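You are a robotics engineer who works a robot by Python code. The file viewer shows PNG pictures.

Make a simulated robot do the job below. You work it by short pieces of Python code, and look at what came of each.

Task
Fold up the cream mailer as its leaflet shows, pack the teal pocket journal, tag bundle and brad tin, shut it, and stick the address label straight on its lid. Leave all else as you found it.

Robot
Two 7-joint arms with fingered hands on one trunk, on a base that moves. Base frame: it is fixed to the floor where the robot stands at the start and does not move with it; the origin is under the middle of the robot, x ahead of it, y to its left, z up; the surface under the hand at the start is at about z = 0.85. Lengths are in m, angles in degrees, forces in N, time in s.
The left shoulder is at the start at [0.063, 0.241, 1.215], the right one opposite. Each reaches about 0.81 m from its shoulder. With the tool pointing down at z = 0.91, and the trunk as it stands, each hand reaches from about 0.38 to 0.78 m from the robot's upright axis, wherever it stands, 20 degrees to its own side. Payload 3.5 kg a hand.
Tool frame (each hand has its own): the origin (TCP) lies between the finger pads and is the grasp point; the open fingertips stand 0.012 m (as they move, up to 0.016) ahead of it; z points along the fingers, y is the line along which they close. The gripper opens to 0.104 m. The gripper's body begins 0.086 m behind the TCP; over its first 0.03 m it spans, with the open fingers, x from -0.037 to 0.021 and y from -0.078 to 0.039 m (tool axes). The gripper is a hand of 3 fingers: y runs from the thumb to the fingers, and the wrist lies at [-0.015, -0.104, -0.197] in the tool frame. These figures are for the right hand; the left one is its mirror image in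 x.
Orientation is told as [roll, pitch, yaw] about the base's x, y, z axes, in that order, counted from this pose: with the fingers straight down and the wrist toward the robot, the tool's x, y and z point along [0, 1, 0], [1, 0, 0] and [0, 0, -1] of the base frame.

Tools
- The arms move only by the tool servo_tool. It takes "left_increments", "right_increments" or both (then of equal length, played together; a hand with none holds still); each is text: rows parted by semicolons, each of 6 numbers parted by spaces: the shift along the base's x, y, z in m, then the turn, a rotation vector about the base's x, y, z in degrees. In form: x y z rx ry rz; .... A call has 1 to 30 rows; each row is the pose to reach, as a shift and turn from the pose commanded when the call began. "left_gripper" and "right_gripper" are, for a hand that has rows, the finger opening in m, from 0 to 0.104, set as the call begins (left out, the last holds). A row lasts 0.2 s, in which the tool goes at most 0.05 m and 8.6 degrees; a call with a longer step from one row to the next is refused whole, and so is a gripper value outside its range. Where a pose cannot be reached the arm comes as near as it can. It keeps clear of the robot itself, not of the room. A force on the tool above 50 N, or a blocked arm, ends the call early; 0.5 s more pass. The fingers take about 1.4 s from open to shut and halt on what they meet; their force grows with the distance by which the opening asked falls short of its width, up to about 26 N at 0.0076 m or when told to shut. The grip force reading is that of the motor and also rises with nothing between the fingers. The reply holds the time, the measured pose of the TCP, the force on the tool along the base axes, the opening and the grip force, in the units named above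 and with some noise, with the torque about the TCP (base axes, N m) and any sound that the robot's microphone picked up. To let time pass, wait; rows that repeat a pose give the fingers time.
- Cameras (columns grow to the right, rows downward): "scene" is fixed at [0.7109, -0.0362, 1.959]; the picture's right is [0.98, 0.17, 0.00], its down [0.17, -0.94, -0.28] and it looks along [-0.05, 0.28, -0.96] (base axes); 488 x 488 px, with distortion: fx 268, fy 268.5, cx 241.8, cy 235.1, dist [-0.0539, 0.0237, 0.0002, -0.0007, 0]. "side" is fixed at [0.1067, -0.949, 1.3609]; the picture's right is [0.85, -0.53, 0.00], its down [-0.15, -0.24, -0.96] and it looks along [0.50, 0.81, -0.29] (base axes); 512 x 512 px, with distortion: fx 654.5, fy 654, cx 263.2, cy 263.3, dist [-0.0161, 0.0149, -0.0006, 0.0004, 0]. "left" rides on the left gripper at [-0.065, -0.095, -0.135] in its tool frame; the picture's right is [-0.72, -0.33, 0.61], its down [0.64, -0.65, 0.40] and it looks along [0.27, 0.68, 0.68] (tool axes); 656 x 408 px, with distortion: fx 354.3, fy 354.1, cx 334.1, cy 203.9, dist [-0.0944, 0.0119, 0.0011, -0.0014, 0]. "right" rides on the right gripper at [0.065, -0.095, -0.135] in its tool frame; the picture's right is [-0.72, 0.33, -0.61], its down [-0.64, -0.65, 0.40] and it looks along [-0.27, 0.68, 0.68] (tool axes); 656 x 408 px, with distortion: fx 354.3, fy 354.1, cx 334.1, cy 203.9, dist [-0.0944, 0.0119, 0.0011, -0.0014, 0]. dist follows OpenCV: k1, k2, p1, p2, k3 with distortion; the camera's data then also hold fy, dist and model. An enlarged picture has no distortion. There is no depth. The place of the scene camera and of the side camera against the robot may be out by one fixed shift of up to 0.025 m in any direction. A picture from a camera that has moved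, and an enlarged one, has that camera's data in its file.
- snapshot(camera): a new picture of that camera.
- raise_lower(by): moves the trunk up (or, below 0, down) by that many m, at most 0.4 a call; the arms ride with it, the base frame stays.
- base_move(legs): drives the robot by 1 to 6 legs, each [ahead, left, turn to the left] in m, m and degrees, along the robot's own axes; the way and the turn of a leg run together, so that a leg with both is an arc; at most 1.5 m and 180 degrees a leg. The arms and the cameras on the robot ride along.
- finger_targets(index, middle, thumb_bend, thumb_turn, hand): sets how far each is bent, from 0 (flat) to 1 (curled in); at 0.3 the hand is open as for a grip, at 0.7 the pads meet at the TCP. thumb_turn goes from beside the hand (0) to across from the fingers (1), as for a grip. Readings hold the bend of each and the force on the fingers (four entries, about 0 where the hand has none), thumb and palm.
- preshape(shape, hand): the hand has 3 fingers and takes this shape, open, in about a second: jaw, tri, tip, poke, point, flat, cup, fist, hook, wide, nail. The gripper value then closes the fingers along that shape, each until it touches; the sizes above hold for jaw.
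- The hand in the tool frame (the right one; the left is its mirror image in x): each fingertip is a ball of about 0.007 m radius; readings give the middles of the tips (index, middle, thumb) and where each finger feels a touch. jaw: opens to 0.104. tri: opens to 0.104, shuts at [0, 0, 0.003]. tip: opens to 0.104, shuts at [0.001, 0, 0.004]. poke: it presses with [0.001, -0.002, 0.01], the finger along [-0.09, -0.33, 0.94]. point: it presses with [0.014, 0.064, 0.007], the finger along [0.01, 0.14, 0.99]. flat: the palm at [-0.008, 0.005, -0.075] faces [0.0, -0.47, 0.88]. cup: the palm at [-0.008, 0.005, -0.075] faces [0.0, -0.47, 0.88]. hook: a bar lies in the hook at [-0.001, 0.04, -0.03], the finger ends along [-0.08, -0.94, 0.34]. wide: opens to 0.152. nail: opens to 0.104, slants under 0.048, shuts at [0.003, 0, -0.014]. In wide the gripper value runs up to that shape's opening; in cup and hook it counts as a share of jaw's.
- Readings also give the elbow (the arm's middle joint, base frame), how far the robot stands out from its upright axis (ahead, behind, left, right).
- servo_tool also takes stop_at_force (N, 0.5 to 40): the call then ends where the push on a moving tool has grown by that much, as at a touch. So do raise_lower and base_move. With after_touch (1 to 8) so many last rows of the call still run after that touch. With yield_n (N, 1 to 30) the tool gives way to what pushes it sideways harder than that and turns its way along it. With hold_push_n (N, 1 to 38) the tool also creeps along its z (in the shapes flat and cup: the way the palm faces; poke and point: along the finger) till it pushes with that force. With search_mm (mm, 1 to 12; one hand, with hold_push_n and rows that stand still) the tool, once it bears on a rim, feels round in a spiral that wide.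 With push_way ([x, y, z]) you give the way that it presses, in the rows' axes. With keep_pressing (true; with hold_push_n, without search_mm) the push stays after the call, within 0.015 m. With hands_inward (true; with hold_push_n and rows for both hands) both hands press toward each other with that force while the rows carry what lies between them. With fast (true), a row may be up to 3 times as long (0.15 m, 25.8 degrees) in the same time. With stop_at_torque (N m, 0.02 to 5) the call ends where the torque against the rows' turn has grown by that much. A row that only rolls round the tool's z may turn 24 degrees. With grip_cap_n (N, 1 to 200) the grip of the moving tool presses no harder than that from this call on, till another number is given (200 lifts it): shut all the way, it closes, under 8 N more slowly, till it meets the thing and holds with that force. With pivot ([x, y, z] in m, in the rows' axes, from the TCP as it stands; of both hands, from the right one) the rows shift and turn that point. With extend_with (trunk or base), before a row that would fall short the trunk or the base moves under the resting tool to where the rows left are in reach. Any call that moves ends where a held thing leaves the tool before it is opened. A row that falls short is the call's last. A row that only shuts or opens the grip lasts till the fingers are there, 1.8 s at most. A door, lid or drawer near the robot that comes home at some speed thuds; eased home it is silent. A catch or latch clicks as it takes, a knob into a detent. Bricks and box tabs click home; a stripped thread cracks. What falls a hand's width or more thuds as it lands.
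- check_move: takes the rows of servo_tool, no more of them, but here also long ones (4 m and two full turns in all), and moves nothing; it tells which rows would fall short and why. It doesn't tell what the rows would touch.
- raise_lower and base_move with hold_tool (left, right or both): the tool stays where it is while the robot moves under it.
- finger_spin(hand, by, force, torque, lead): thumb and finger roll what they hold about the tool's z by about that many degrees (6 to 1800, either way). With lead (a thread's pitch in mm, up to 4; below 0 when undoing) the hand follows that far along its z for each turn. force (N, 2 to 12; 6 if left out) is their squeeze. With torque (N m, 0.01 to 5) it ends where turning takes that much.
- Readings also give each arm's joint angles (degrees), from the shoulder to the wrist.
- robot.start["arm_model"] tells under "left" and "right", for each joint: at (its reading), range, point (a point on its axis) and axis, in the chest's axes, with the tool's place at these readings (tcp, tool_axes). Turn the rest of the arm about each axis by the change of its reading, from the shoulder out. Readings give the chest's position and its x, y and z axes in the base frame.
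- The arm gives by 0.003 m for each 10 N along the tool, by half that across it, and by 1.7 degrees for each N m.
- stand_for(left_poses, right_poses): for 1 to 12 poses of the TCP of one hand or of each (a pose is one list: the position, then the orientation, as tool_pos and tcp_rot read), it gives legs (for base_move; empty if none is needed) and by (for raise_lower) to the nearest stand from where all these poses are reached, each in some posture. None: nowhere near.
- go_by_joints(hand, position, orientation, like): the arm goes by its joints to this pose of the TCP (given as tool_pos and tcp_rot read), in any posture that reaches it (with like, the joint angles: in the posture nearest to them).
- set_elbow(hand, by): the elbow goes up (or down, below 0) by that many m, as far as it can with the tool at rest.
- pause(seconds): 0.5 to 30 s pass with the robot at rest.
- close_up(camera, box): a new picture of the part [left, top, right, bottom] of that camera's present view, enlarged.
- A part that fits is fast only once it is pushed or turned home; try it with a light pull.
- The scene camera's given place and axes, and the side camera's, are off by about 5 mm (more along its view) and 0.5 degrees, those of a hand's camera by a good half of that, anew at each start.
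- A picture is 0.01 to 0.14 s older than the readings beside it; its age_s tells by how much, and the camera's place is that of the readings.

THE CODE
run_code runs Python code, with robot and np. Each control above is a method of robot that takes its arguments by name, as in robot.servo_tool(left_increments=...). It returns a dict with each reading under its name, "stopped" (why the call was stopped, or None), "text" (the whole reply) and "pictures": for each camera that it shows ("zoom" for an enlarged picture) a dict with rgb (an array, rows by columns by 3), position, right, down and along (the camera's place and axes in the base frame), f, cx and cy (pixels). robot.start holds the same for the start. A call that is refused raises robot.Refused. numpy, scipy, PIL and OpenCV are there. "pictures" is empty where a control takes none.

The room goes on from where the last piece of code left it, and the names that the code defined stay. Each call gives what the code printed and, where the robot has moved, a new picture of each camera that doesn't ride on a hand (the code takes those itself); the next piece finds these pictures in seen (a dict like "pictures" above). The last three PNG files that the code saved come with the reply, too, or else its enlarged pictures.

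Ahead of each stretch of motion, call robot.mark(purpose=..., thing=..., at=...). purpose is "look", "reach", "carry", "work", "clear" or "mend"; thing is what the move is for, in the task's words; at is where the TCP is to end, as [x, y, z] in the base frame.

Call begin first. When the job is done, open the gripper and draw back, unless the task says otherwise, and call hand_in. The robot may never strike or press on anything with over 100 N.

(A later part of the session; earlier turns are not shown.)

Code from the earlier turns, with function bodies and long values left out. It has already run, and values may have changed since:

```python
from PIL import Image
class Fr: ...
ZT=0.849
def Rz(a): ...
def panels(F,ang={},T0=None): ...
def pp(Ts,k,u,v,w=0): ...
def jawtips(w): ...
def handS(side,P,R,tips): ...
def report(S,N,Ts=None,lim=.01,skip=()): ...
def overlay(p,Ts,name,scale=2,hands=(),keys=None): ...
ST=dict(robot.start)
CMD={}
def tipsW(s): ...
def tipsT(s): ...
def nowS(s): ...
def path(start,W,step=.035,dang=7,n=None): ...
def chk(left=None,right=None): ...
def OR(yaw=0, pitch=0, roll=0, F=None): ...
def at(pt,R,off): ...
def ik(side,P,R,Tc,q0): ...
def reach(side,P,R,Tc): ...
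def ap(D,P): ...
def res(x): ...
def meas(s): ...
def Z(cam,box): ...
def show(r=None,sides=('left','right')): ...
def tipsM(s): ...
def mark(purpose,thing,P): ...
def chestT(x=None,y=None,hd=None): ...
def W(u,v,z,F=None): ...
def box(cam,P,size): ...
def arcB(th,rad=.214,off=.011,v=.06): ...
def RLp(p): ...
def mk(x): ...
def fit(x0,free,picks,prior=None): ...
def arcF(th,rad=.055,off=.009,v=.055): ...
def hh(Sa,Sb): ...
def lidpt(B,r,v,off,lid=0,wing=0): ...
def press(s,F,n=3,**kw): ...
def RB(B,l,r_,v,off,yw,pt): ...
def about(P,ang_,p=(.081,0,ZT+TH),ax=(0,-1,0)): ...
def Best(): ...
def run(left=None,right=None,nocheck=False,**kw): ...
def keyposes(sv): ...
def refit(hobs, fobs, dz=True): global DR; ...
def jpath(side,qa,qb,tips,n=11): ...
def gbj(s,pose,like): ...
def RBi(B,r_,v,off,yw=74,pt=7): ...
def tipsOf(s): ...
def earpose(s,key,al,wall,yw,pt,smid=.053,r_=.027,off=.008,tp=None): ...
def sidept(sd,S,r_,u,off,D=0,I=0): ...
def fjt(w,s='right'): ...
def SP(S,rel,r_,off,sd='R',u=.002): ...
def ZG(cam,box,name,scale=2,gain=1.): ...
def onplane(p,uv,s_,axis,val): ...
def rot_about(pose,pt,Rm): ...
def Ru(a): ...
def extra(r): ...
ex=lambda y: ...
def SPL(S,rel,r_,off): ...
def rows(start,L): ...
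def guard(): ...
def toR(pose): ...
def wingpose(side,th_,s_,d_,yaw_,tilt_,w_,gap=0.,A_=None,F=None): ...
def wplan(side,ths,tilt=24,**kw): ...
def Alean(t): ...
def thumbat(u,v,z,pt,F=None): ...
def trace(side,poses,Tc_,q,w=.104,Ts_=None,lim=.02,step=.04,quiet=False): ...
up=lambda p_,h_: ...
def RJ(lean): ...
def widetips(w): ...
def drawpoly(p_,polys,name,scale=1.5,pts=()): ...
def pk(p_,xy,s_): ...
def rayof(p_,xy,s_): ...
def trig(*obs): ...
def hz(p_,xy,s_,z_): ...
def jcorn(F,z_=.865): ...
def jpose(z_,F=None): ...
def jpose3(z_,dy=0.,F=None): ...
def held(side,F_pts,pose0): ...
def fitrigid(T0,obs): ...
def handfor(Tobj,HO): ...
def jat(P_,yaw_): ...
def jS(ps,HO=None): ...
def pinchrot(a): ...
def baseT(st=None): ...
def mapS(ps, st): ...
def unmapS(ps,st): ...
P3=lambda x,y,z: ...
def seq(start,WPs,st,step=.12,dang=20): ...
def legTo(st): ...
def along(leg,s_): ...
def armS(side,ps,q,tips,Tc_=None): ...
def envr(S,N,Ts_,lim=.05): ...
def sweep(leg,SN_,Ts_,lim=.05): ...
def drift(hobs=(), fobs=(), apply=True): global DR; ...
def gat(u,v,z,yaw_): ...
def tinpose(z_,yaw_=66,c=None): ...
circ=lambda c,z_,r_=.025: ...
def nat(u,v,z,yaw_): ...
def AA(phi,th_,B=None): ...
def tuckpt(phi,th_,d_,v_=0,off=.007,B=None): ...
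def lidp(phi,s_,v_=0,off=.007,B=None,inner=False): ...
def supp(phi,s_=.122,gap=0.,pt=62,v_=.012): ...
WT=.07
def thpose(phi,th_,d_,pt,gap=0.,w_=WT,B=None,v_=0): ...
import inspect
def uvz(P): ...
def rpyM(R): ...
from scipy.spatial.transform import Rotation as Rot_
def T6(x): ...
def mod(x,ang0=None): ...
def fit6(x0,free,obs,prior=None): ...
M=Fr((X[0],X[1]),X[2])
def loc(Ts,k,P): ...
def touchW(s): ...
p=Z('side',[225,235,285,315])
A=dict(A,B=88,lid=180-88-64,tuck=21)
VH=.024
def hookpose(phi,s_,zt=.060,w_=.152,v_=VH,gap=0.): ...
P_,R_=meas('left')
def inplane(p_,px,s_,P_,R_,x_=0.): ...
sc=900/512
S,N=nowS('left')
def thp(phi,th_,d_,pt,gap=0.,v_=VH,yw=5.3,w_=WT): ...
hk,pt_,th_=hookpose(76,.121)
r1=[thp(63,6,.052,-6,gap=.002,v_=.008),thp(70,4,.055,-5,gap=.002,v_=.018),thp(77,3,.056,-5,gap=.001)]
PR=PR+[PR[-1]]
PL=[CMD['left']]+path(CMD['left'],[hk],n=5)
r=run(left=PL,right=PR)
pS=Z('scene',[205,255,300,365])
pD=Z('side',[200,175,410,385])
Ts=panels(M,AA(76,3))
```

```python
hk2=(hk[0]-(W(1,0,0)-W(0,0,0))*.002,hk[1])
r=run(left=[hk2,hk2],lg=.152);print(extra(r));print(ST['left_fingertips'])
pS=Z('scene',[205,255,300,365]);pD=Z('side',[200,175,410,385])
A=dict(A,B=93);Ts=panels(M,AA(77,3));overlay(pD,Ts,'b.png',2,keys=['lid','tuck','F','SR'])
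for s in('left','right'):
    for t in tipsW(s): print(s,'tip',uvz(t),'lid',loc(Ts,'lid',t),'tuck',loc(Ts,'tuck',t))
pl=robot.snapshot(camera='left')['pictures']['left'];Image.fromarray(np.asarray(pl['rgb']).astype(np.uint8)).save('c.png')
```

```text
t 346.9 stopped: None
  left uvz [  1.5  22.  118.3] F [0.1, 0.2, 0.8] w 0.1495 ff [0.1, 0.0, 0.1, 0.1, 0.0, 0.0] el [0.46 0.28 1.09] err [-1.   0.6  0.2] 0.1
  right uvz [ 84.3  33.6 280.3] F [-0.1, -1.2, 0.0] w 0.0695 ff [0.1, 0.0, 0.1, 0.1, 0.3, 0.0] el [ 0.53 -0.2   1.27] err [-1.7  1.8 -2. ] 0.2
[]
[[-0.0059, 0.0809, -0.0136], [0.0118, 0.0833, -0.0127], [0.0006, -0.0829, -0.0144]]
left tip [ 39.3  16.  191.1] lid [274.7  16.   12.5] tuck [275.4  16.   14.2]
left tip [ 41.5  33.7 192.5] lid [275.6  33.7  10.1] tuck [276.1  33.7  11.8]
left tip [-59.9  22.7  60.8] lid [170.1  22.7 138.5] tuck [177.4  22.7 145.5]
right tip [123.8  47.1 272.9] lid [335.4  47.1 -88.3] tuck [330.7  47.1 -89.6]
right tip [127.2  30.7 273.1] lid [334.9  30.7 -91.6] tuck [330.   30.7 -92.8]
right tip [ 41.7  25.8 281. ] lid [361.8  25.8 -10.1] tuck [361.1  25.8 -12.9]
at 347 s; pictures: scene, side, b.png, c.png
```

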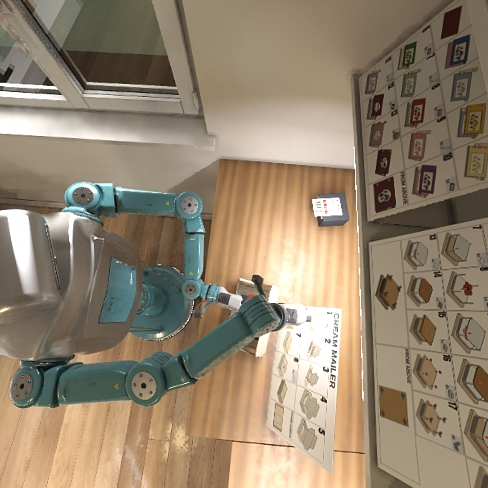

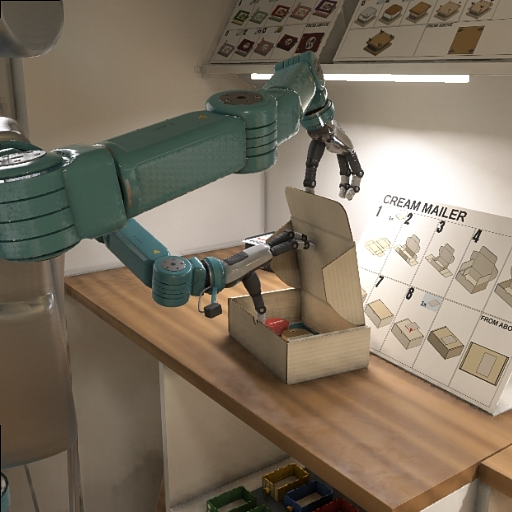

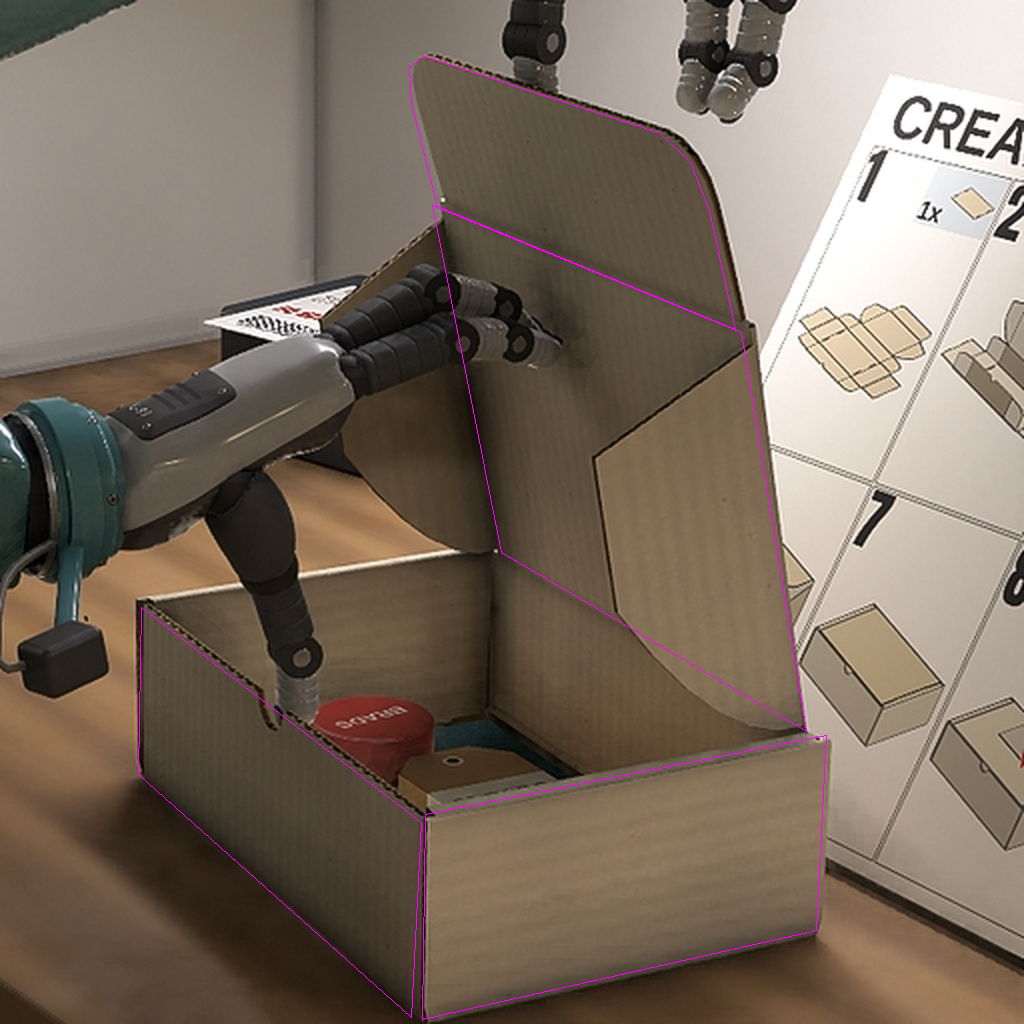

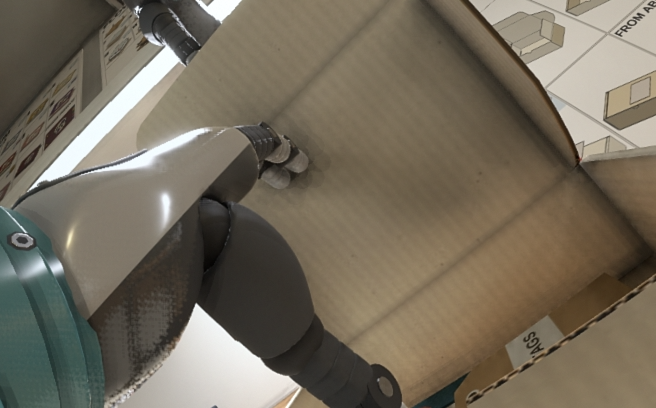

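```python
eu=W(1,0,0)-W(0,0,0);ev=W(0,1,0)-W(0,0,0)
tipL=tipsW('left')[2]
Rq=Rz(4.5)
pl_=(tipL+Rq@(CMD['left'][0]-tipL)-eu*.057+ev*.002,Rq@CMD['left'][1])
hookpt=tipL-eu*.007
c_new=hookpt-eu*.050+ev*.002+Rq@(W(0,0,0)-hookpt)
M_prev=M;M=Fr(tuple(c_new[:2]),M.yaw+4.5)
print(c_new,M.yaw)
tr=thp(77,3,.057,-5,gap=.003)
PL=path(CMD['left'],[pl_],n=4);PR=path(CMD['right'],[tr],n=4)
mark('mend','mailer',pl_[0])
r=run(left=PL,right=PR);print(extra(r))
pS=Z('scene',[195,255,295,365]);pD=Z('side',[180,175,400,395])
Ts=panels(M,AA(77,3));overlay(pD,Ts,'b.png',2,keys=['lid','tuck','F','SR','SL']);overlay(pS,Ts,'a.png',2,keys=['lid','tuck','F','SR','SL'])
```

```text
[ 0.6891 -0.0164  0.849 ] -0.9760693103622584
t 348.2 stopped: None
  left uvz [ -5.9  23.7 118.5] F [1.0, 0.1, -0.9] w 0.1517 ff [0.1, 0.1, 0.0, 0.1, 0.1, 0.1] el [0.45 0.29 1.08] err [-1.4  2.2  0.4] 0.5
  right uvz [ 80.8  29.4 279.9] F [1.1, -0.8, -0.3] w 0.0694 ff [0.0, 0.1, 0.1, 0.1, 0.1, 0.0] el [ 0.54 -0.24  1.27] err [-1.2  0.7 -3.9] 0.3
[]
at 348 s; pictures: scene, side, b.png, a.png
```

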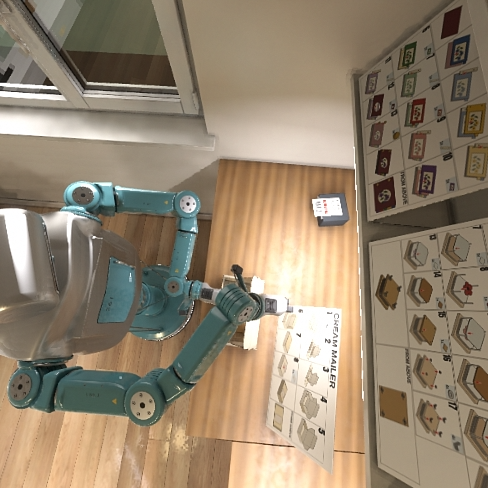

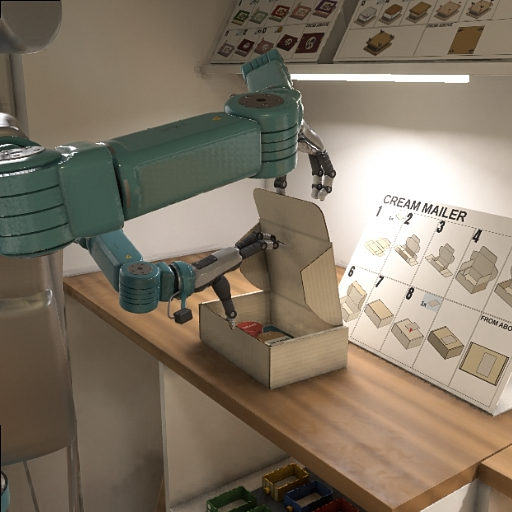

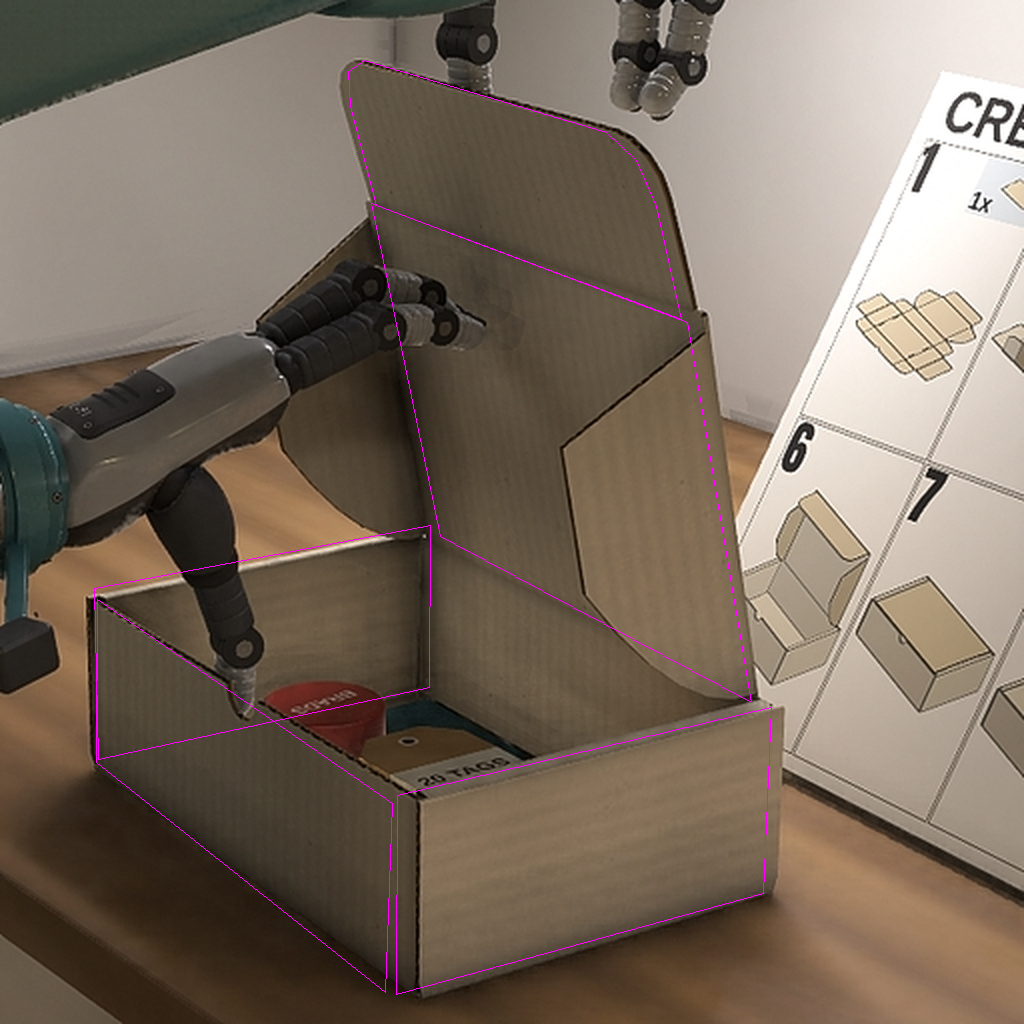

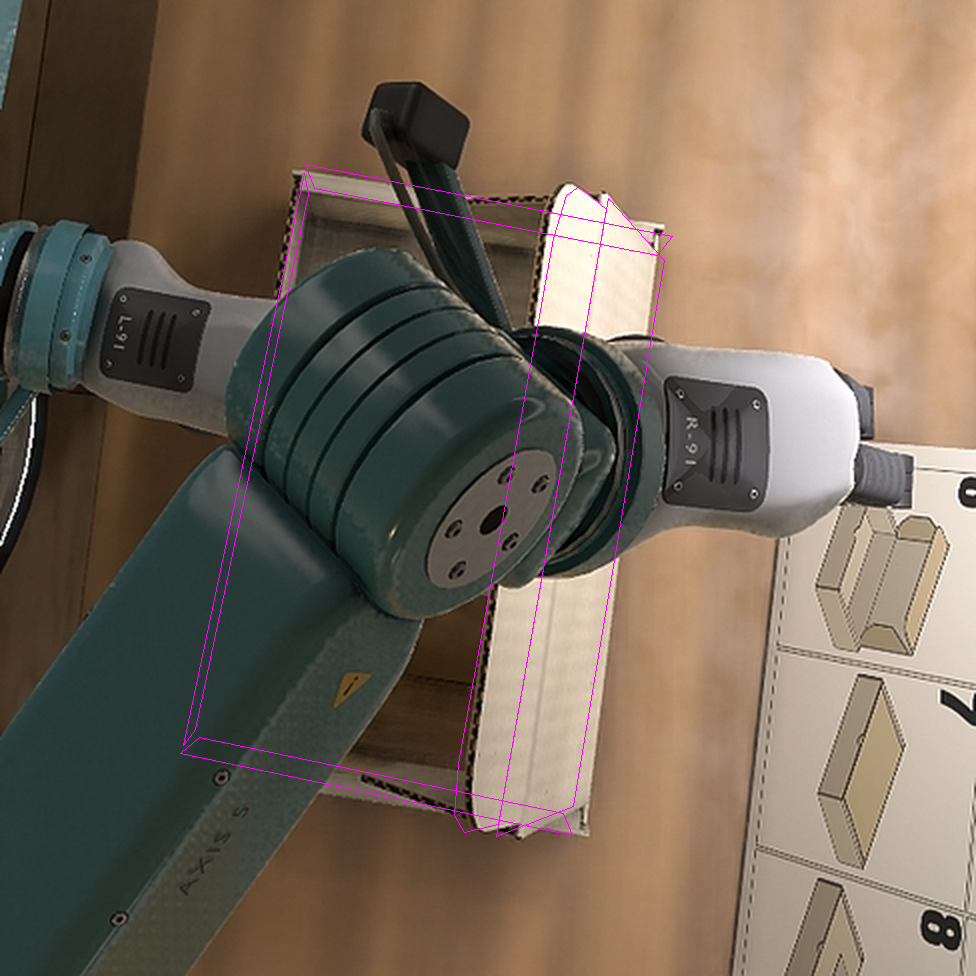

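```python
obs=[(pD,(421,997),2,'SR',-.08,-.119,0),(pD,(417,799),2,'SR',-.08,-.194,0),(pD,(783,707),2,'SR',.08,-.194,0),(pD,(773,890),2,'SR',.08,-.119,0),
(pD,(87,598),2,'SL',-.08,.194,0),(pD,(93,760),2,'SL',-.08,.119,0),(pD,(706,313),2,'lid',.308,-.11,0),(pD,(368,203),2,'lid',.308,.11,0),(pD,(562,447),2,'wR',.278,-.174,0),(pD,(583,594),2,'wR',.219,-.174,0),(pD,(283,450),2,'wL',.219,.174,.003),
(pD,(620,130),2,'tuck',.3755,-.084,0),(pD,(360,59),2,'tuck',.3755,.084,0),(pD,(757,699),2,'lid',.154,-.11,0),
(pS,(293,171),2,'SL',-.08,.194,0),(pS,(663,225),2,'SL',.08,.194,0),(pS,(588,836),2,'SR',.08,-.194,0),(pS,(606,195),2,'lid',.308,.11,0),(pS,(520,837),2,'lid',.308,-.11,0),(pS,(361,776),2,'wR',.278,-.174,0),(pS,(655,248),2,'lid',.154,.11,0),(pS,(582,808),2,'lid',.154,-.11,0)]
X=fit6([.689,-.016,2,0,0,0,93,77,3,95,96],['x','y','yaw','B','phi','theta','wL','wR'],obs)
M=Fr((X[0],X[1]),X[2]);A=dict(A,B=X[6],lid=180-X[6]-X[7],tuck=X[8]);Ts=panels(M,A)
for s in('left','right'):
    for t in tipsW(s): print(s,'tip',uvz(t),'lid',loc(Ts,'lid',t),'tuck',loc(Ts,'tuck',t))
print(ST['left_elbow'],ST['left_joint angles'],ST['right_joint angles'])
```

```text
{'x': 0.6897, 'y': -0.0175, 'yaw': 1.5, 'z': 0.0, 'pitch': 0.0, 'roll': 0.0, 'B': 94.1, 'phi': 79.1, 'theta': 7.4, 'wL': 94.4, 'wR': 98.2}
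[-1.3 -0.6  0.6 -0.8 -1.2 -1.9 -0.4 -0.8  0.9 -1.7  0.3  2.1  0.6  1.   0.8 -0.8 -1.   1.  -0.6  2.3 -0.8  2.2 -0.2 -0.   0.3  0.2 -0.5  0.1 -0.1  1.1 -0.4
  1.7 -0.1 -1.7  0.8  0.2  1.5  0.8  0.5 -0.1 -1.2  2.2  0.8 -2.4]
left tip [ 31.7  17.5 192.6] lid [277.   17.5  22.8] tuck [280.   17.5  26.6]
left tip [ 35.3  34.8 192.6] lid [276.3  34.8  19.2] tuck [278.8  34.8  23.1]
left tip [-68.4  28.4  60.8] lid [166.5  28.4 145.9] tuck [186.2  28.4 162.9]
right tip [122.4  35.4 272.5] lid [338.3  35.4 -81.4] tuck [327.4  35.4 -84.6]
right tip [123.6  18.8 272.7] lid [338.3  18.8 -82.7] tuck [327.3  18.8 -85.9]
right tip [ 38.3  24.5 280.6] lid [362.1  24.5  -0.3] tuck [361.5  24.5  -7.3]
[0.4463, 0.2885, 1.0808] [70.0, 17.5, -105.0, 107.4, -31.9, -89.5, 102.6] [105.0, 4.0, -78.8, 59.7, 64.8, -86.5, 54.7]
at 348 s; pictures: none, as the robot has not moved
```

```python
A=dict(A,B=87)
VH=.031
def thp(phi,th_,d_,pt,gap=0.,v_=None,yw=5.3,w_=WT): return at(tuckpt(phi,th_,d_,VH if v_ is None else v_,.009+gap),OR(yw-M.yaw,pt,0),jawtips(w_)[2])
PR=path(CMD['right'],[thp(71.5,18,.054,-5),thp(71.5,30,.054,-6),thp(71.5,44,.054,-7)],n=6)
for b in PR: print(uvz(b[0]+b[1]@jawtips(WT)[2]))
mark('work','mailer tuck flap',PR[-1][0])
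r=run(right=PR);print(extra(r))
pS=Z('scene',[195,255,295,365]);pD=Z('side',[180,175,400,395])
Ts=panels(M,AA(71.5,44));overlay(pD,Ts,'b.png',2,keys=['lid','tuck','F','SR','SL']);overlay(pS,Ts,'a.png',2,keys=['lid','tuck','F','SR','SL'])
```

```text
[ 31.8  26.8 281.4]
[ 23.4  29.4 277.5]
[ 14.9  30.8 273.1]
[  6.7  31.  268.5]
[ -0.7  31.  262.9]
[ -7.1  31.  256.2]
t 349.8 stopped: None
   left_touch [[-0.0037, 0.0893, -0.0097], [0.0163, 0.0849, -0.0054], [-0.0029, -0.0863, -0.022]]
   right_touch [None, None, [0.004, -0.045, 0.0122]]
  left uvz [ -8.8  22.6 118.4] F [-7.0, 0.8, -0.4] w 0.152 ff [1.7, 6.3, 0.1, 0.0, 1.5, 0.0] el [0.45 0.29 1.08] err [-4.8 -0.3  0.3] 1.0
  right uvz [ 37.2  34.  256.9] F [4.2, -1.3, 3.4] w 0.0687 ff [0.0, 0.1, 0.0, 0.0, 5.8, 0.0] el [ 0.54 -0.26  1.25] err [2.  0.3 2.9] 0.4
[]
at 350 s; pictures: scene, side, b.png, a.png
```

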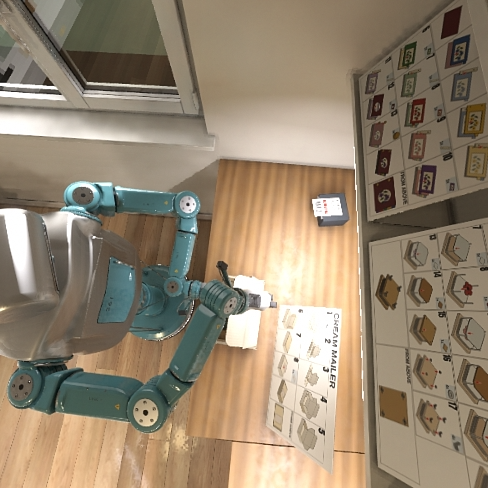

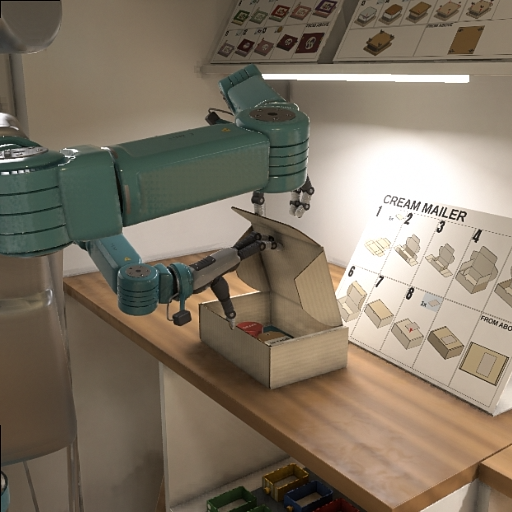

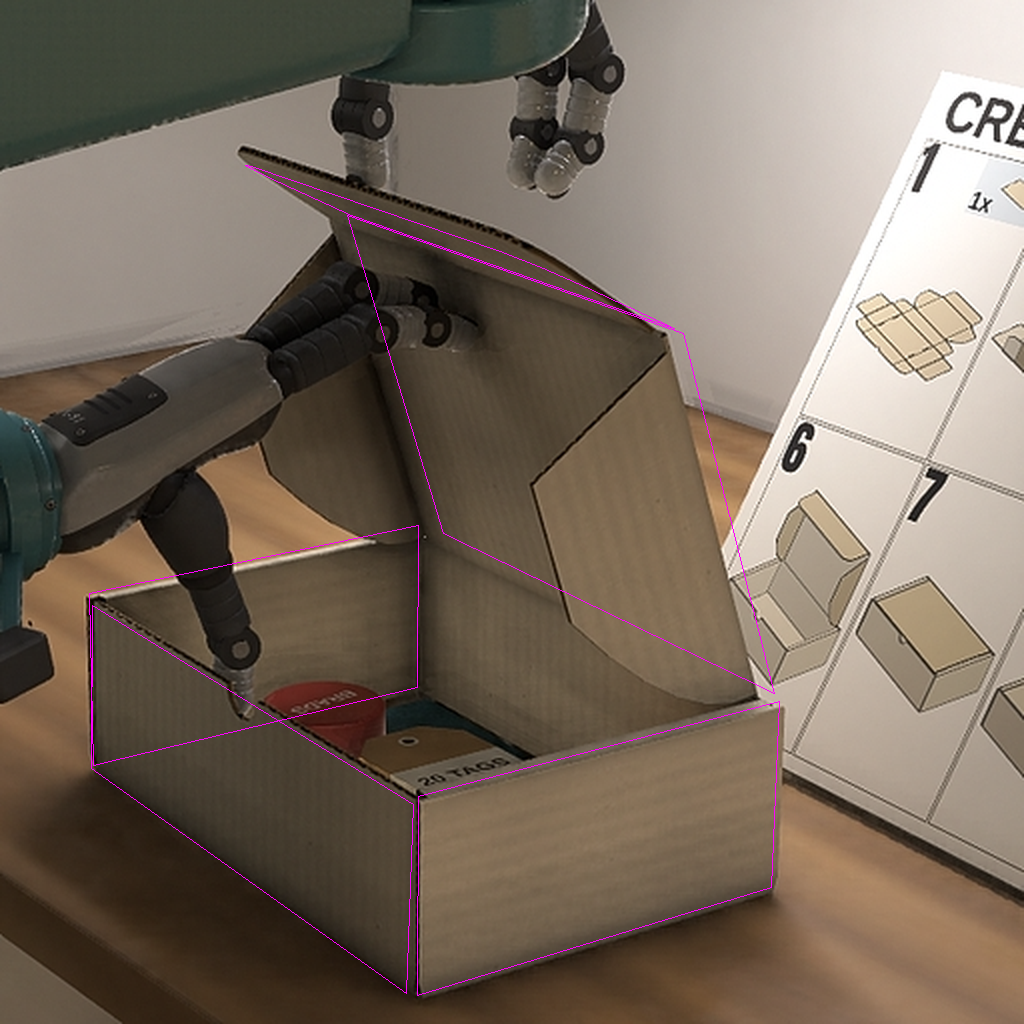

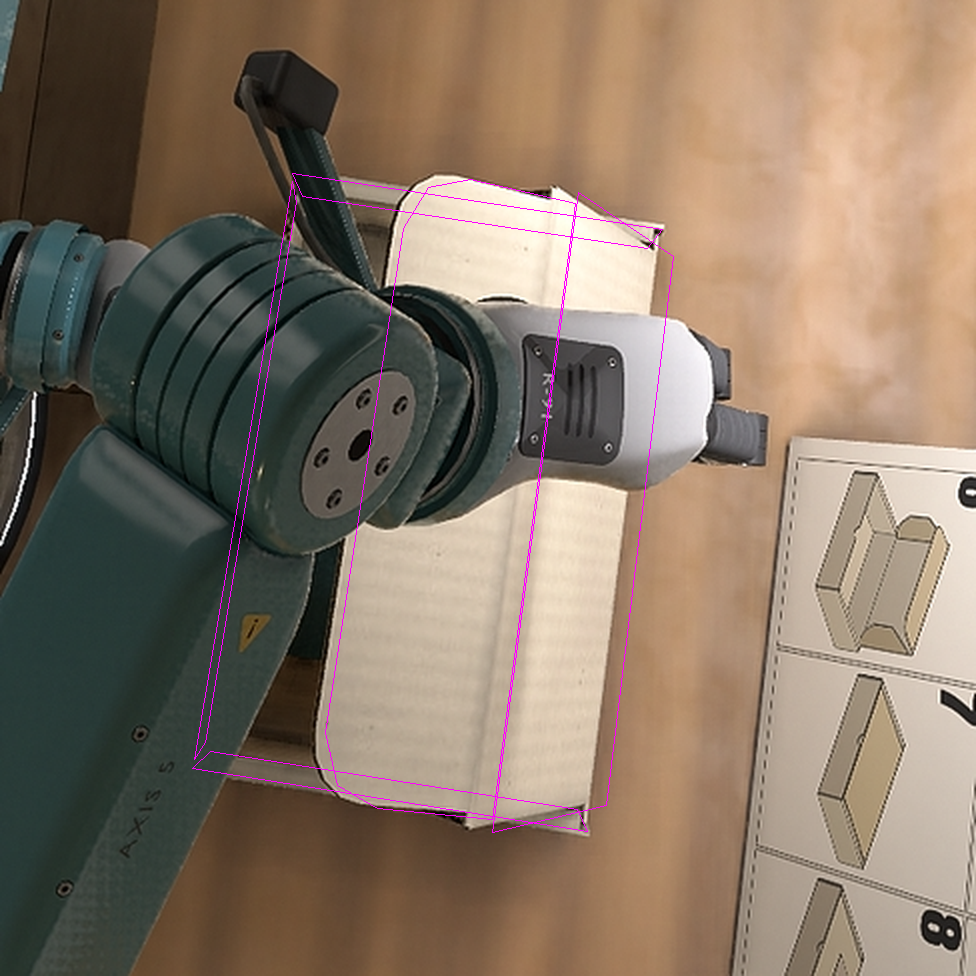

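```python
A=dict(A,B=94)
tipL=CMD['left'][0]+CMD['left'][1]@np.array([0,-.083,-.014])
ev=W(0,1,0)-W(0,0,0);eu=W(1,0,0)-W(0,0,0)
def rotp(ps,c_,axis,deg):
    Rq=Rot_.from_rotvec(np.array(axis)*np.radians(deg)).as_matrix();return (c_+Rq@(ps[0]-c_),Rq@ps[1])
lw=[rotp(CMD['left'],tipL,ev,a_) for a_ in(1,2.5,4,5.5,7,8,8)]
for q in lw: print(uvz(q[0]+q[1]@np.array([.0118,.083,-.013])))
rw=[thp(*a_) for a_ in((72,44,.048,-7),(73.5,52,.049,-8),(75,60,.05,-8),(77,69,.051,-9),(78.5,77,.052,-9),(80,85,.052,-10),(80,92,.052,-10))]
for b in rw: print(uvz(b[0]+b[1]@jawtips(WT)[2]))
r=run(left=lw,right=rw);print(extra(r))
pS=Z('scene',[195,255,295,365]);pD=Z('side',[180,175,400,395])
Ts=panels(M,AA(80,92));overlay(pD,Ts,'b.png',2,keys=['lid','tuck','F','SR','SL']);overlay(pS,Ts,'a.png',2,keys=['lid','tuck','F','SR','SL'])
```

```text
[ 38.3  32.9 190.4]
[ 41.7  32.9 187.7]
[ 45.   32.9 184.8]
[ 48.2  32.9 181.9]
[ 51.3  32.9 178.9]
[ 53.4  32.9 176.9]
[ 53.4  32.9 176.9]
[ -9.1  31.  254.1]
[ -9.6  31.  251.2]
[ -9.5  31.  247.7]
[ -7.8  31.  243.4]
[ -6.5  31.  238.6]
[ -3.6  31.  233.4]
[ -3.9  31.  226.9]
t 351.7 stopped: None
   left_touch [None, [0.0153, 0.0866, -0.0056], [-0.0032, -0.0932, -0.0191]]
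   right_touch [None, None, [0.0009, -0.0442, 0.0081]]
  left uvz [  3.5  22.5 109. ] F [-0.3, 0.6, -0.1] w 0.1519 ff [0.0, 0.9, 0.1, 0.1, 1.0, 0.1] el [0.45 0.29 1.09] err [ 0.1 -0.3 -0.1] 0.3
  right uvz [ 37.9  34.8 224.5] F [-1.1, 0.1, 3.5] w 0.0696 ff [0.0, 0.0, 0.0, 0.0, 3.6, 0.0] el [ 0.54 -0.26  1.23] err [-0.4  1.   2. ] 0.7
[]
at 352 s; pictures: scene, side, b.png, a.png
```

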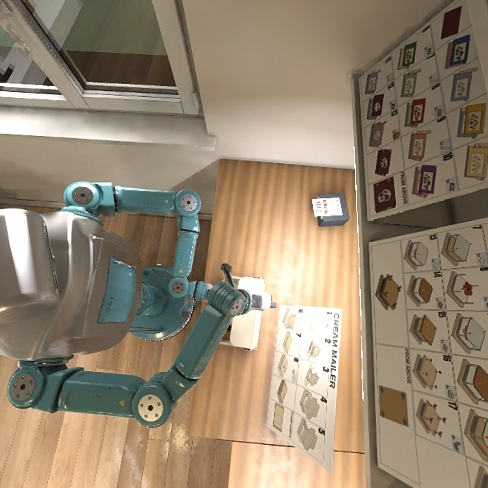

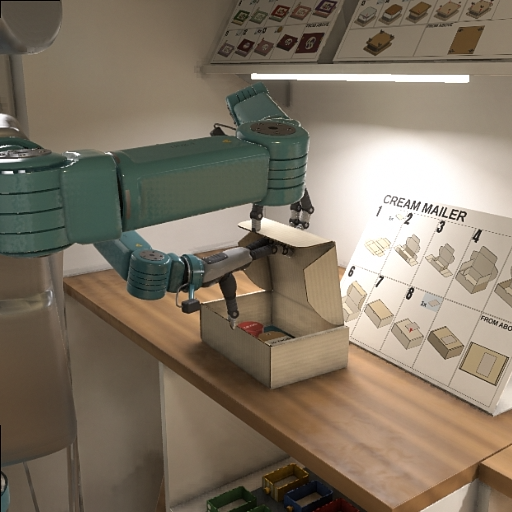

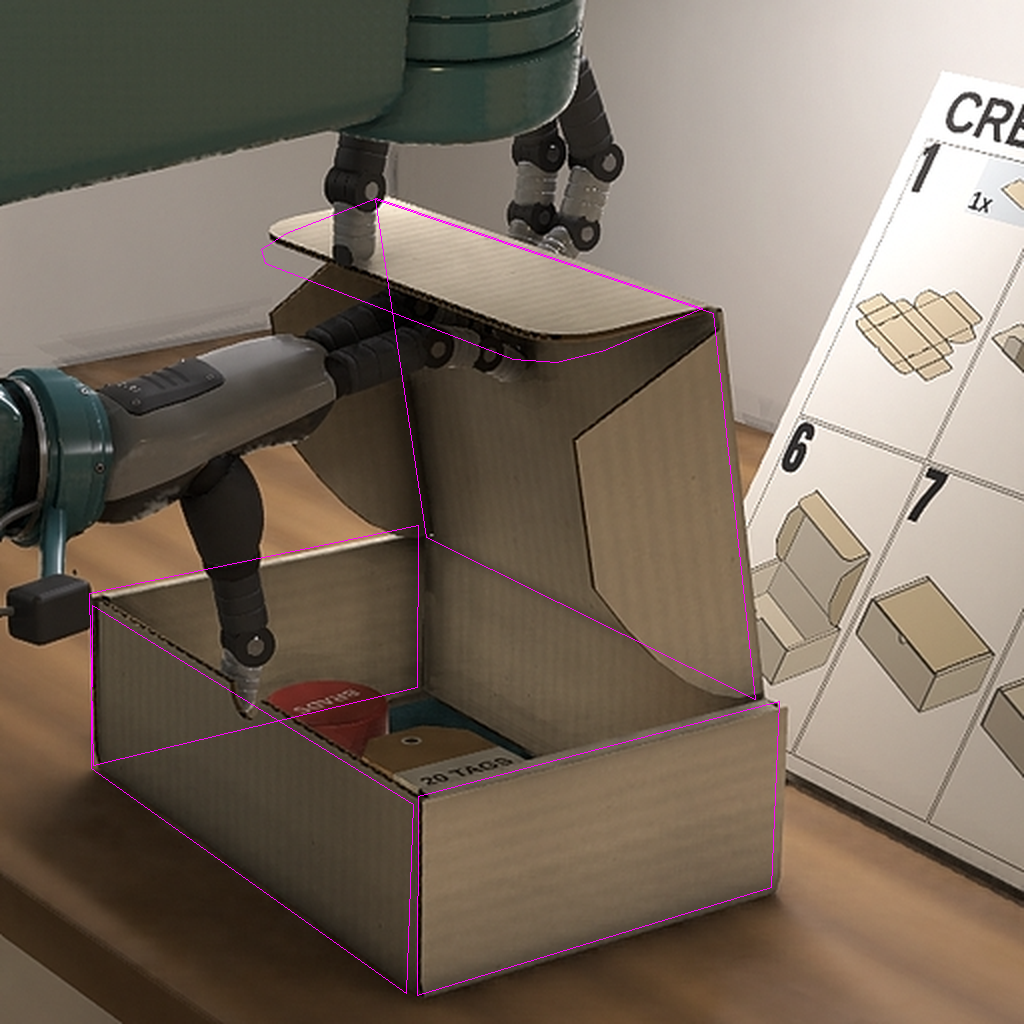

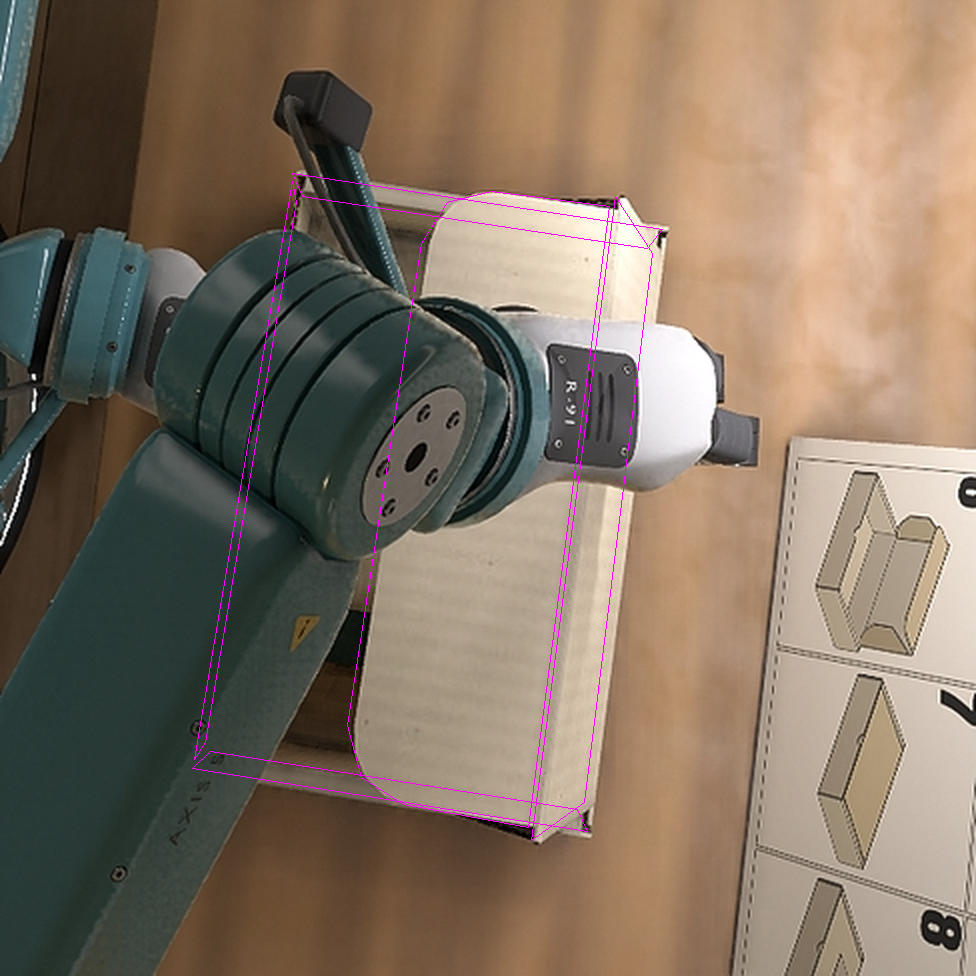

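```python
obs=[(pD,(421,996),2,'SR',-.08,-.119,0),(pD,(420,798),2,'SR',-.08,-.194,0),(pD,(787,706),2,'SR',.08,-.194,0),(pD,(778,889),2,'SR',.08,-.119,0),
(pD,(91,598),2,'SL',-.08,.194,0),(pD,(97,762),2,'SL',-.08,.119,0),(pD,(721,309),2,'lid',.308,-.11,0),(pD,(384,198),2,'lid',.308,.11,0),(pD,(574,440),2,'wR',.278,-.174,0),(pD,(593,587),2,'wR',.219,-.174,0),
(pD,(525,332),2,'tuck',.3755,-.084,0),(pD,(272,238),2,'tuck',.3755,.084,0),(pD,(762,698),2,'lid',.154,-.11,0),
(pS,(298,172),2,'SL',-.08,.194,0),(pS,(668,228),2,'SL',.08,.194,0),(pS,(591,837),2,'SR',.08,-.194,0),(pS,(622,197),2,'lid',.308,.11,0),(pS,(536,843),2,'lid',.308,-.11,0),(pS,(660,250),2,'lid',.154,.11,0),(pS,(585,810),2,'lid',.154,-.11,0)]
X=fit6([.689,-.016,2,0,0,0,93,80,85,95,96],['x','y','yaw','B','phi','theta','wR'],obs)
M=Fr((X[0],X[1]),X[2]);A=dict(A,B=X[6],lid=180-X[6]-X[7],tuck=X[8]);Ts=panels(M,A)
for t in tipsW('right'): print('tip',uvz(t),'lid',loc(Ts,'lid',t),'tuck',loc(Ts,'tuck',t))
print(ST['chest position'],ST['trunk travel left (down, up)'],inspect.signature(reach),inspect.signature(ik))
LT=lambda w_:(jawtips(w_) if w_<=.104 else widetips(w_))*[-1,1,1]
def bstop(yw,pt,rl,v_,z_,w_,gap=0.):
    R_=OR(yw,pt,rl);ps=at(W(.095,v_,z_),R_,LT(w_)[0])
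    S,N=handS('left',ps[0],ps[1],LT(w_));S=np.array(S);q=np.array([uvz(s_[:3]) for s_ in S])/1000
    m=(q[:,2]<.078)&(q[:,1]<.121)
    umin=(q[m,0]-S[m,3]).min()
    return (ps[0]+(W(1,0,0)-W(0,0,0))*(.081+gap-umin),R_)
for yw,pt,rl in((-35,25,0),(-50,30,0),(-50,45,0),(-65,40,0),(-65,55,0),(-40,35,-25),(-40,35,25)):
    ps=bstop(yw,pt,rl,.095,.04,.09)
    print(yw,pt,rl,uvz(ps[0]),'wrist',uvz(ps[0]+ps[1]@np.array([.015,-.104,-.197])),[report(*handS('left',ps[0],ps[1],LT(.09)),panels(M,AA(ph,95)),lim=.006) for ph in(80,55)],chk(left=[ps])[:60])
```

```text
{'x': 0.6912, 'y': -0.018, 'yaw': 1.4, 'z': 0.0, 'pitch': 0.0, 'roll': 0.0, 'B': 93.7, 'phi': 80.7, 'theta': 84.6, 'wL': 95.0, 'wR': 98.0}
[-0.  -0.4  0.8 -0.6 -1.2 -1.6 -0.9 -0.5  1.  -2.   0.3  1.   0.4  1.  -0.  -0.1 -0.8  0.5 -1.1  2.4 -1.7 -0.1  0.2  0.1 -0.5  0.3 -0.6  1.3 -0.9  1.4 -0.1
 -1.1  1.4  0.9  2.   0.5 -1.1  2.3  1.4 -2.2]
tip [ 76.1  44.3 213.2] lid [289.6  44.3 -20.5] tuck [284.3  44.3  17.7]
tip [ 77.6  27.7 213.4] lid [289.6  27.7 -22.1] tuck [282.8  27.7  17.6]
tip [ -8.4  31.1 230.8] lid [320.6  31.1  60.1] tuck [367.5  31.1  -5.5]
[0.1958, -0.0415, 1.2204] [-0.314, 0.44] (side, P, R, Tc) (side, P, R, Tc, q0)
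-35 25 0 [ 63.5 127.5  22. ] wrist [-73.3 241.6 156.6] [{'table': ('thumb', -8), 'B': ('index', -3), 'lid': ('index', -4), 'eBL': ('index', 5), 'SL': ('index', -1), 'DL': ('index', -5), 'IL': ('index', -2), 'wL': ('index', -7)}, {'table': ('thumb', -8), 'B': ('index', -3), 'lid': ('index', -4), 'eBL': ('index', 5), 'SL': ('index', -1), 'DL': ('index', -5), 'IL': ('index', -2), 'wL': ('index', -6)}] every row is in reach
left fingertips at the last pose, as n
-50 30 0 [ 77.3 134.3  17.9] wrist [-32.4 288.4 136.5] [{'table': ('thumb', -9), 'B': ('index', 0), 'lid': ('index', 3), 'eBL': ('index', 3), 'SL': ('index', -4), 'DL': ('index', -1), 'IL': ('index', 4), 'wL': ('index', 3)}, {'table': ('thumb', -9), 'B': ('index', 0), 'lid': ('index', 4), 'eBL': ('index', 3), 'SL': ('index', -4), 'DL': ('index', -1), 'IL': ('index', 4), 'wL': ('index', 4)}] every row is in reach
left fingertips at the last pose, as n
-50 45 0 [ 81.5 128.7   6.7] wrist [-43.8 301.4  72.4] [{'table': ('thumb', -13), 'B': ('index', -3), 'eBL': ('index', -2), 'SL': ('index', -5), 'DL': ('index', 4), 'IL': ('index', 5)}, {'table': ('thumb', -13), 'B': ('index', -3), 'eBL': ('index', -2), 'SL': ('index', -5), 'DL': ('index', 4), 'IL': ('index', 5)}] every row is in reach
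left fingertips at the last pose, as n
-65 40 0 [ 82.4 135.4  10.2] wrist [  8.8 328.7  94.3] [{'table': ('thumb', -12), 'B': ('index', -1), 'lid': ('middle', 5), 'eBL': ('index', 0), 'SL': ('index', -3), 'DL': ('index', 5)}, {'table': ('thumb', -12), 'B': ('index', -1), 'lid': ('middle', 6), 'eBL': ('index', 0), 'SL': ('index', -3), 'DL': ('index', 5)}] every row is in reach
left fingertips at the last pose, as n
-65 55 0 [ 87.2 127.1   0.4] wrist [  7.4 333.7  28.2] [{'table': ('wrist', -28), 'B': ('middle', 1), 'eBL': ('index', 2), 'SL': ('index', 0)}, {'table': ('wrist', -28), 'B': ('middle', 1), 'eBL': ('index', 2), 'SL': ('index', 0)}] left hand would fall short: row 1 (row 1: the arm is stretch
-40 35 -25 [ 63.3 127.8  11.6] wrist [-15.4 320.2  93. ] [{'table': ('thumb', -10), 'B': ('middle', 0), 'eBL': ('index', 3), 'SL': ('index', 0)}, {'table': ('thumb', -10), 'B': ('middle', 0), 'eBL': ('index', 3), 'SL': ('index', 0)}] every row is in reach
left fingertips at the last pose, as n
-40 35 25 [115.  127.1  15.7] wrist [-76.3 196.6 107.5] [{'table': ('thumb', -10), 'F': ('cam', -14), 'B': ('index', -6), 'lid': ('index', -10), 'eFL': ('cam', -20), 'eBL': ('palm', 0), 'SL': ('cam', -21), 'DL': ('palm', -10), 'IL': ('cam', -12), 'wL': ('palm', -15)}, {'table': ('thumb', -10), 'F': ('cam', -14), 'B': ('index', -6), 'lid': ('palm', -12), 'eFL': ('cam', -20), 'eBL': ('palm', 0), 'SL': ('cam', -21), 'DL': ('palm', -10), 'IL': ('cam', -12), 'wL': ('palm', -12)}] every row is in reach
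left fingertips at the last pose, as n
at 352 s; pictures: scene, side
```

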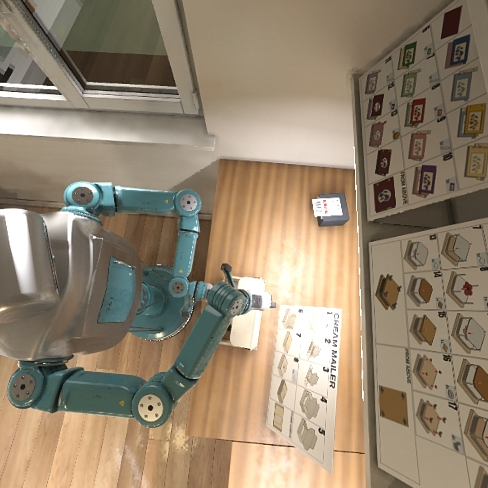

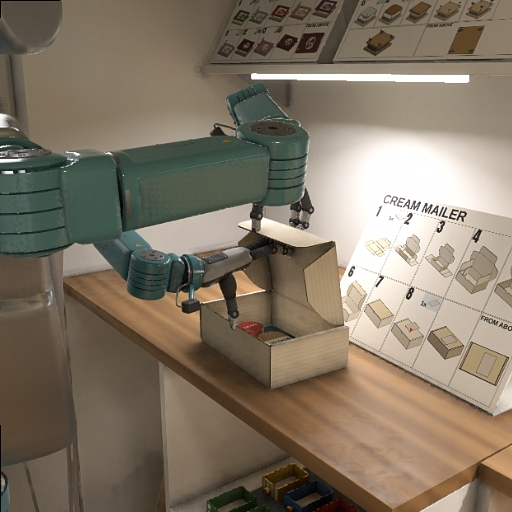

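```python
lp=[(.001,.022,.110,-2,45),(-.004,.022,.113,-3,45),(-.012,.024,.119,-5,44),(-.024,.028,.126,-8,43),(-.039,.037,.131,-11,42),(-.050,.058,.133,-14,42),(-.053,.092,.133,-15,42),(-.050,.132,.133,-14,43),(-.040,.172,.133,-10,45),(-.025,.208,.133,-5,47),(-.012,.232,.133,0,49)]
PL=[(W(*a_[:3]),OR(a_[3],a_[4],0)) for a_ in lp]
Ts=panels(M,AA(79,85))
for k,q in enumerate(PL):
    w_=max(.04,.152-.0149*(k+1))
    print(k,round(w_,3),report(*handS('left',q[0],q[1],LT(w_)),Ts,lim=.012))
print(chk(left=PL)[:200])
def vgrip(phi,th_,d_,e_,v_=VH,yw=0,ot=.009,of=.008):
    Tq=panels(M,AA(phi,th_));Pt=pp(Tq,'tuck',.308+d_,v_,-ot+.0005);Pf=pp(Tq,'lid',.308-e_,v_,-of+.0005)
    dd=Pf-Pt;L_=np.linalg.norm(dd);w_=(L_-.015)/(.103/.104);q=uvz(Pf)-uvz(Pt)
    pt=np.degrees(np.arctan2(q[2],q[0]))+.7
    return at(Pt,OR(yw,pt,0),jawtips(w_)[2]),round(w_,4),round(pt,1)
for a_ in((62,107,.057,.062),(56,108,.044,.056),(45,108,.044,.056),(30,108,.044,.056),(21,106,.044,.056)):
    ps,w_,pt=vgrip(*a_);print(a_,uvz(ps[0]),w_,pt,chk(right=[ps])[:40],report(*handS('right',ps[0],ps[1],jawtips(w_)),panels(M,AA(a_[0],a_[1])),lim=.006))
print(uvz(pp(Ts,'base',0,0,0)),uvz(pp(Ts,'base',0,0,.003)),uvz(pp(panels(M,AA(0,90)),'lid',.2,0,0)),uvz(pp(panels(M,AA(0,90)),'tuck',.35,0,0)),uvz(pp(Ts,'F',-.152,0,0)),uvz(pp(Ts,'F',-.152,0,0.003)))
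```

```text
0 0.137 {'F': ('thumb', -6), 'lid': ('middle', 2)}
1 0.122 {'F': ('thumb', -2), 'lid': ('middle', 10)}
2 0.107 {'F': ('thumb', 6)}
3 0.092 {'tuck': ('middle', 11)}
4 0.077 {'tuck': ('middle', 12)}
5 0.063 {}
6 0.048 {}
7 0.04 {}
8 0.04 {}
9 0.04 {}
10 0.04 {}
every row is in reach
left fingertips at the last pose, as now bent (base frame): [[0.719, 0.201, 1.055], [0.721, 0.218, 1.055], [0.609, 0.206, 0.931]]
(62, 107, 0.057, 0.062) [ -0.3  31.  173.4] 0.0719 -10.9 every row is in reach
right fingertips a {'lid': ('index', -1), 'tuck': ('thumb', -1)}
(56, 108, 0.044, 0.056) [ -7.1  31.  171.9] 0.0604 -9.2 every row is in reach
right fingertips a {'lid': ('index', -2), 'tuck': ('thumb', -1)}
(45, 108, 0.044, 0.056) [-23.9  31.  154.2] 0.0604 1.8 every row is in reach
right fingertips a {'lid': ('index', -2), 'tuck': ('thumb', -1)}
(30, 108, 0.044, 0.056) [-40.8  31.  125.6] 0.0604 16.8 every row is in reach
right fingertips a {'lid': ('index', -2), 'tuck': ('thumb', -1)}
(21, 106, 0.044, 0.056) [-47.9  31.  107. ] 0.0616 25.0 right hand would fall short: row 1 (row  {'lid': ('index', -1), 'tuck': ('thumb', -1)}
[0.  0.  1.5] [0.  0.  4.5] [30.3  0.  77.3] [-79.2  -0.   33.8] [-80.  -0.  74.] [-77.   -0.   73.9]
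at 352 s; pictures: scene, side
```

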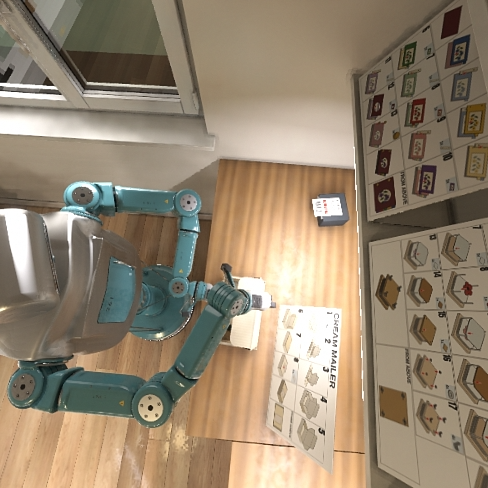

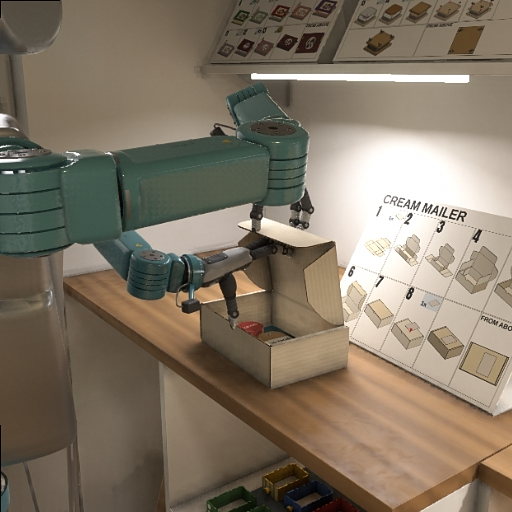

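```python
mark('clear','mailer',PL[-1][0])
r=run(left=PL,lg=.04);print(extra(r))
pS=Z('scene',[195,255,295,365]);pD=Z('side',[180,175,400,395])
Ts=panels(M,AA(80,85));overlay(pD,Ts,'b.png',2,keys=['lid','tuck','F','SR','SL']);overlay(pS,Ts,'a.png',2,keys=['lid','tuck','F','SR','SL'])
for a_ in((30,108,.044,.056),(21,106,.044,.056)):
    ps,w_,pt=vgrip(*a_);print(a_,chk(right=[ps])[:400])
```

```text
t 354.4 stopped: None
   right_touch [None, None, [-0.0002, -0.0418, 0.0091]]
  left uvz [-10.3 231.1 133.1] F [0.7, -0.1, 0.7] w 0.0389 ff [0.0, 0.0, 0.0, 0.0, 0.0, 0.0] el [0.34 0.45 1.14] err [ 1.7 -0.9  0.1] 0.4
  right uvz [ 36.6  35.3 222.3] F [-1.1, 0.6, 2.7] w 0.0689 ff [0.1, 0.0, 0.0, 0.0, 2.6, 0.1] el [ 0.54 -0.26  1.23] err [-0.1  0.9 -0.2] 0.5
[]
(30, 108, 0.044, 0.056) every row is in reach
right fingertips at the last pose, as now bent (base frame): [[0.693, 0.012, 0.983], [0.693, -0.005, 0.983], [0.611, 0.005, 0.96]]
(21, 106, 0.044, 0.056) every row is in reach
right fingertips at the last pose, as now bent (base frame): [[0.684, 0.012, 0.97], [0.684, -0.005, 0.97], [0.607, 0.004, 0.936]]
at 354 s; pictures: scene, side, b.png, a.png
```

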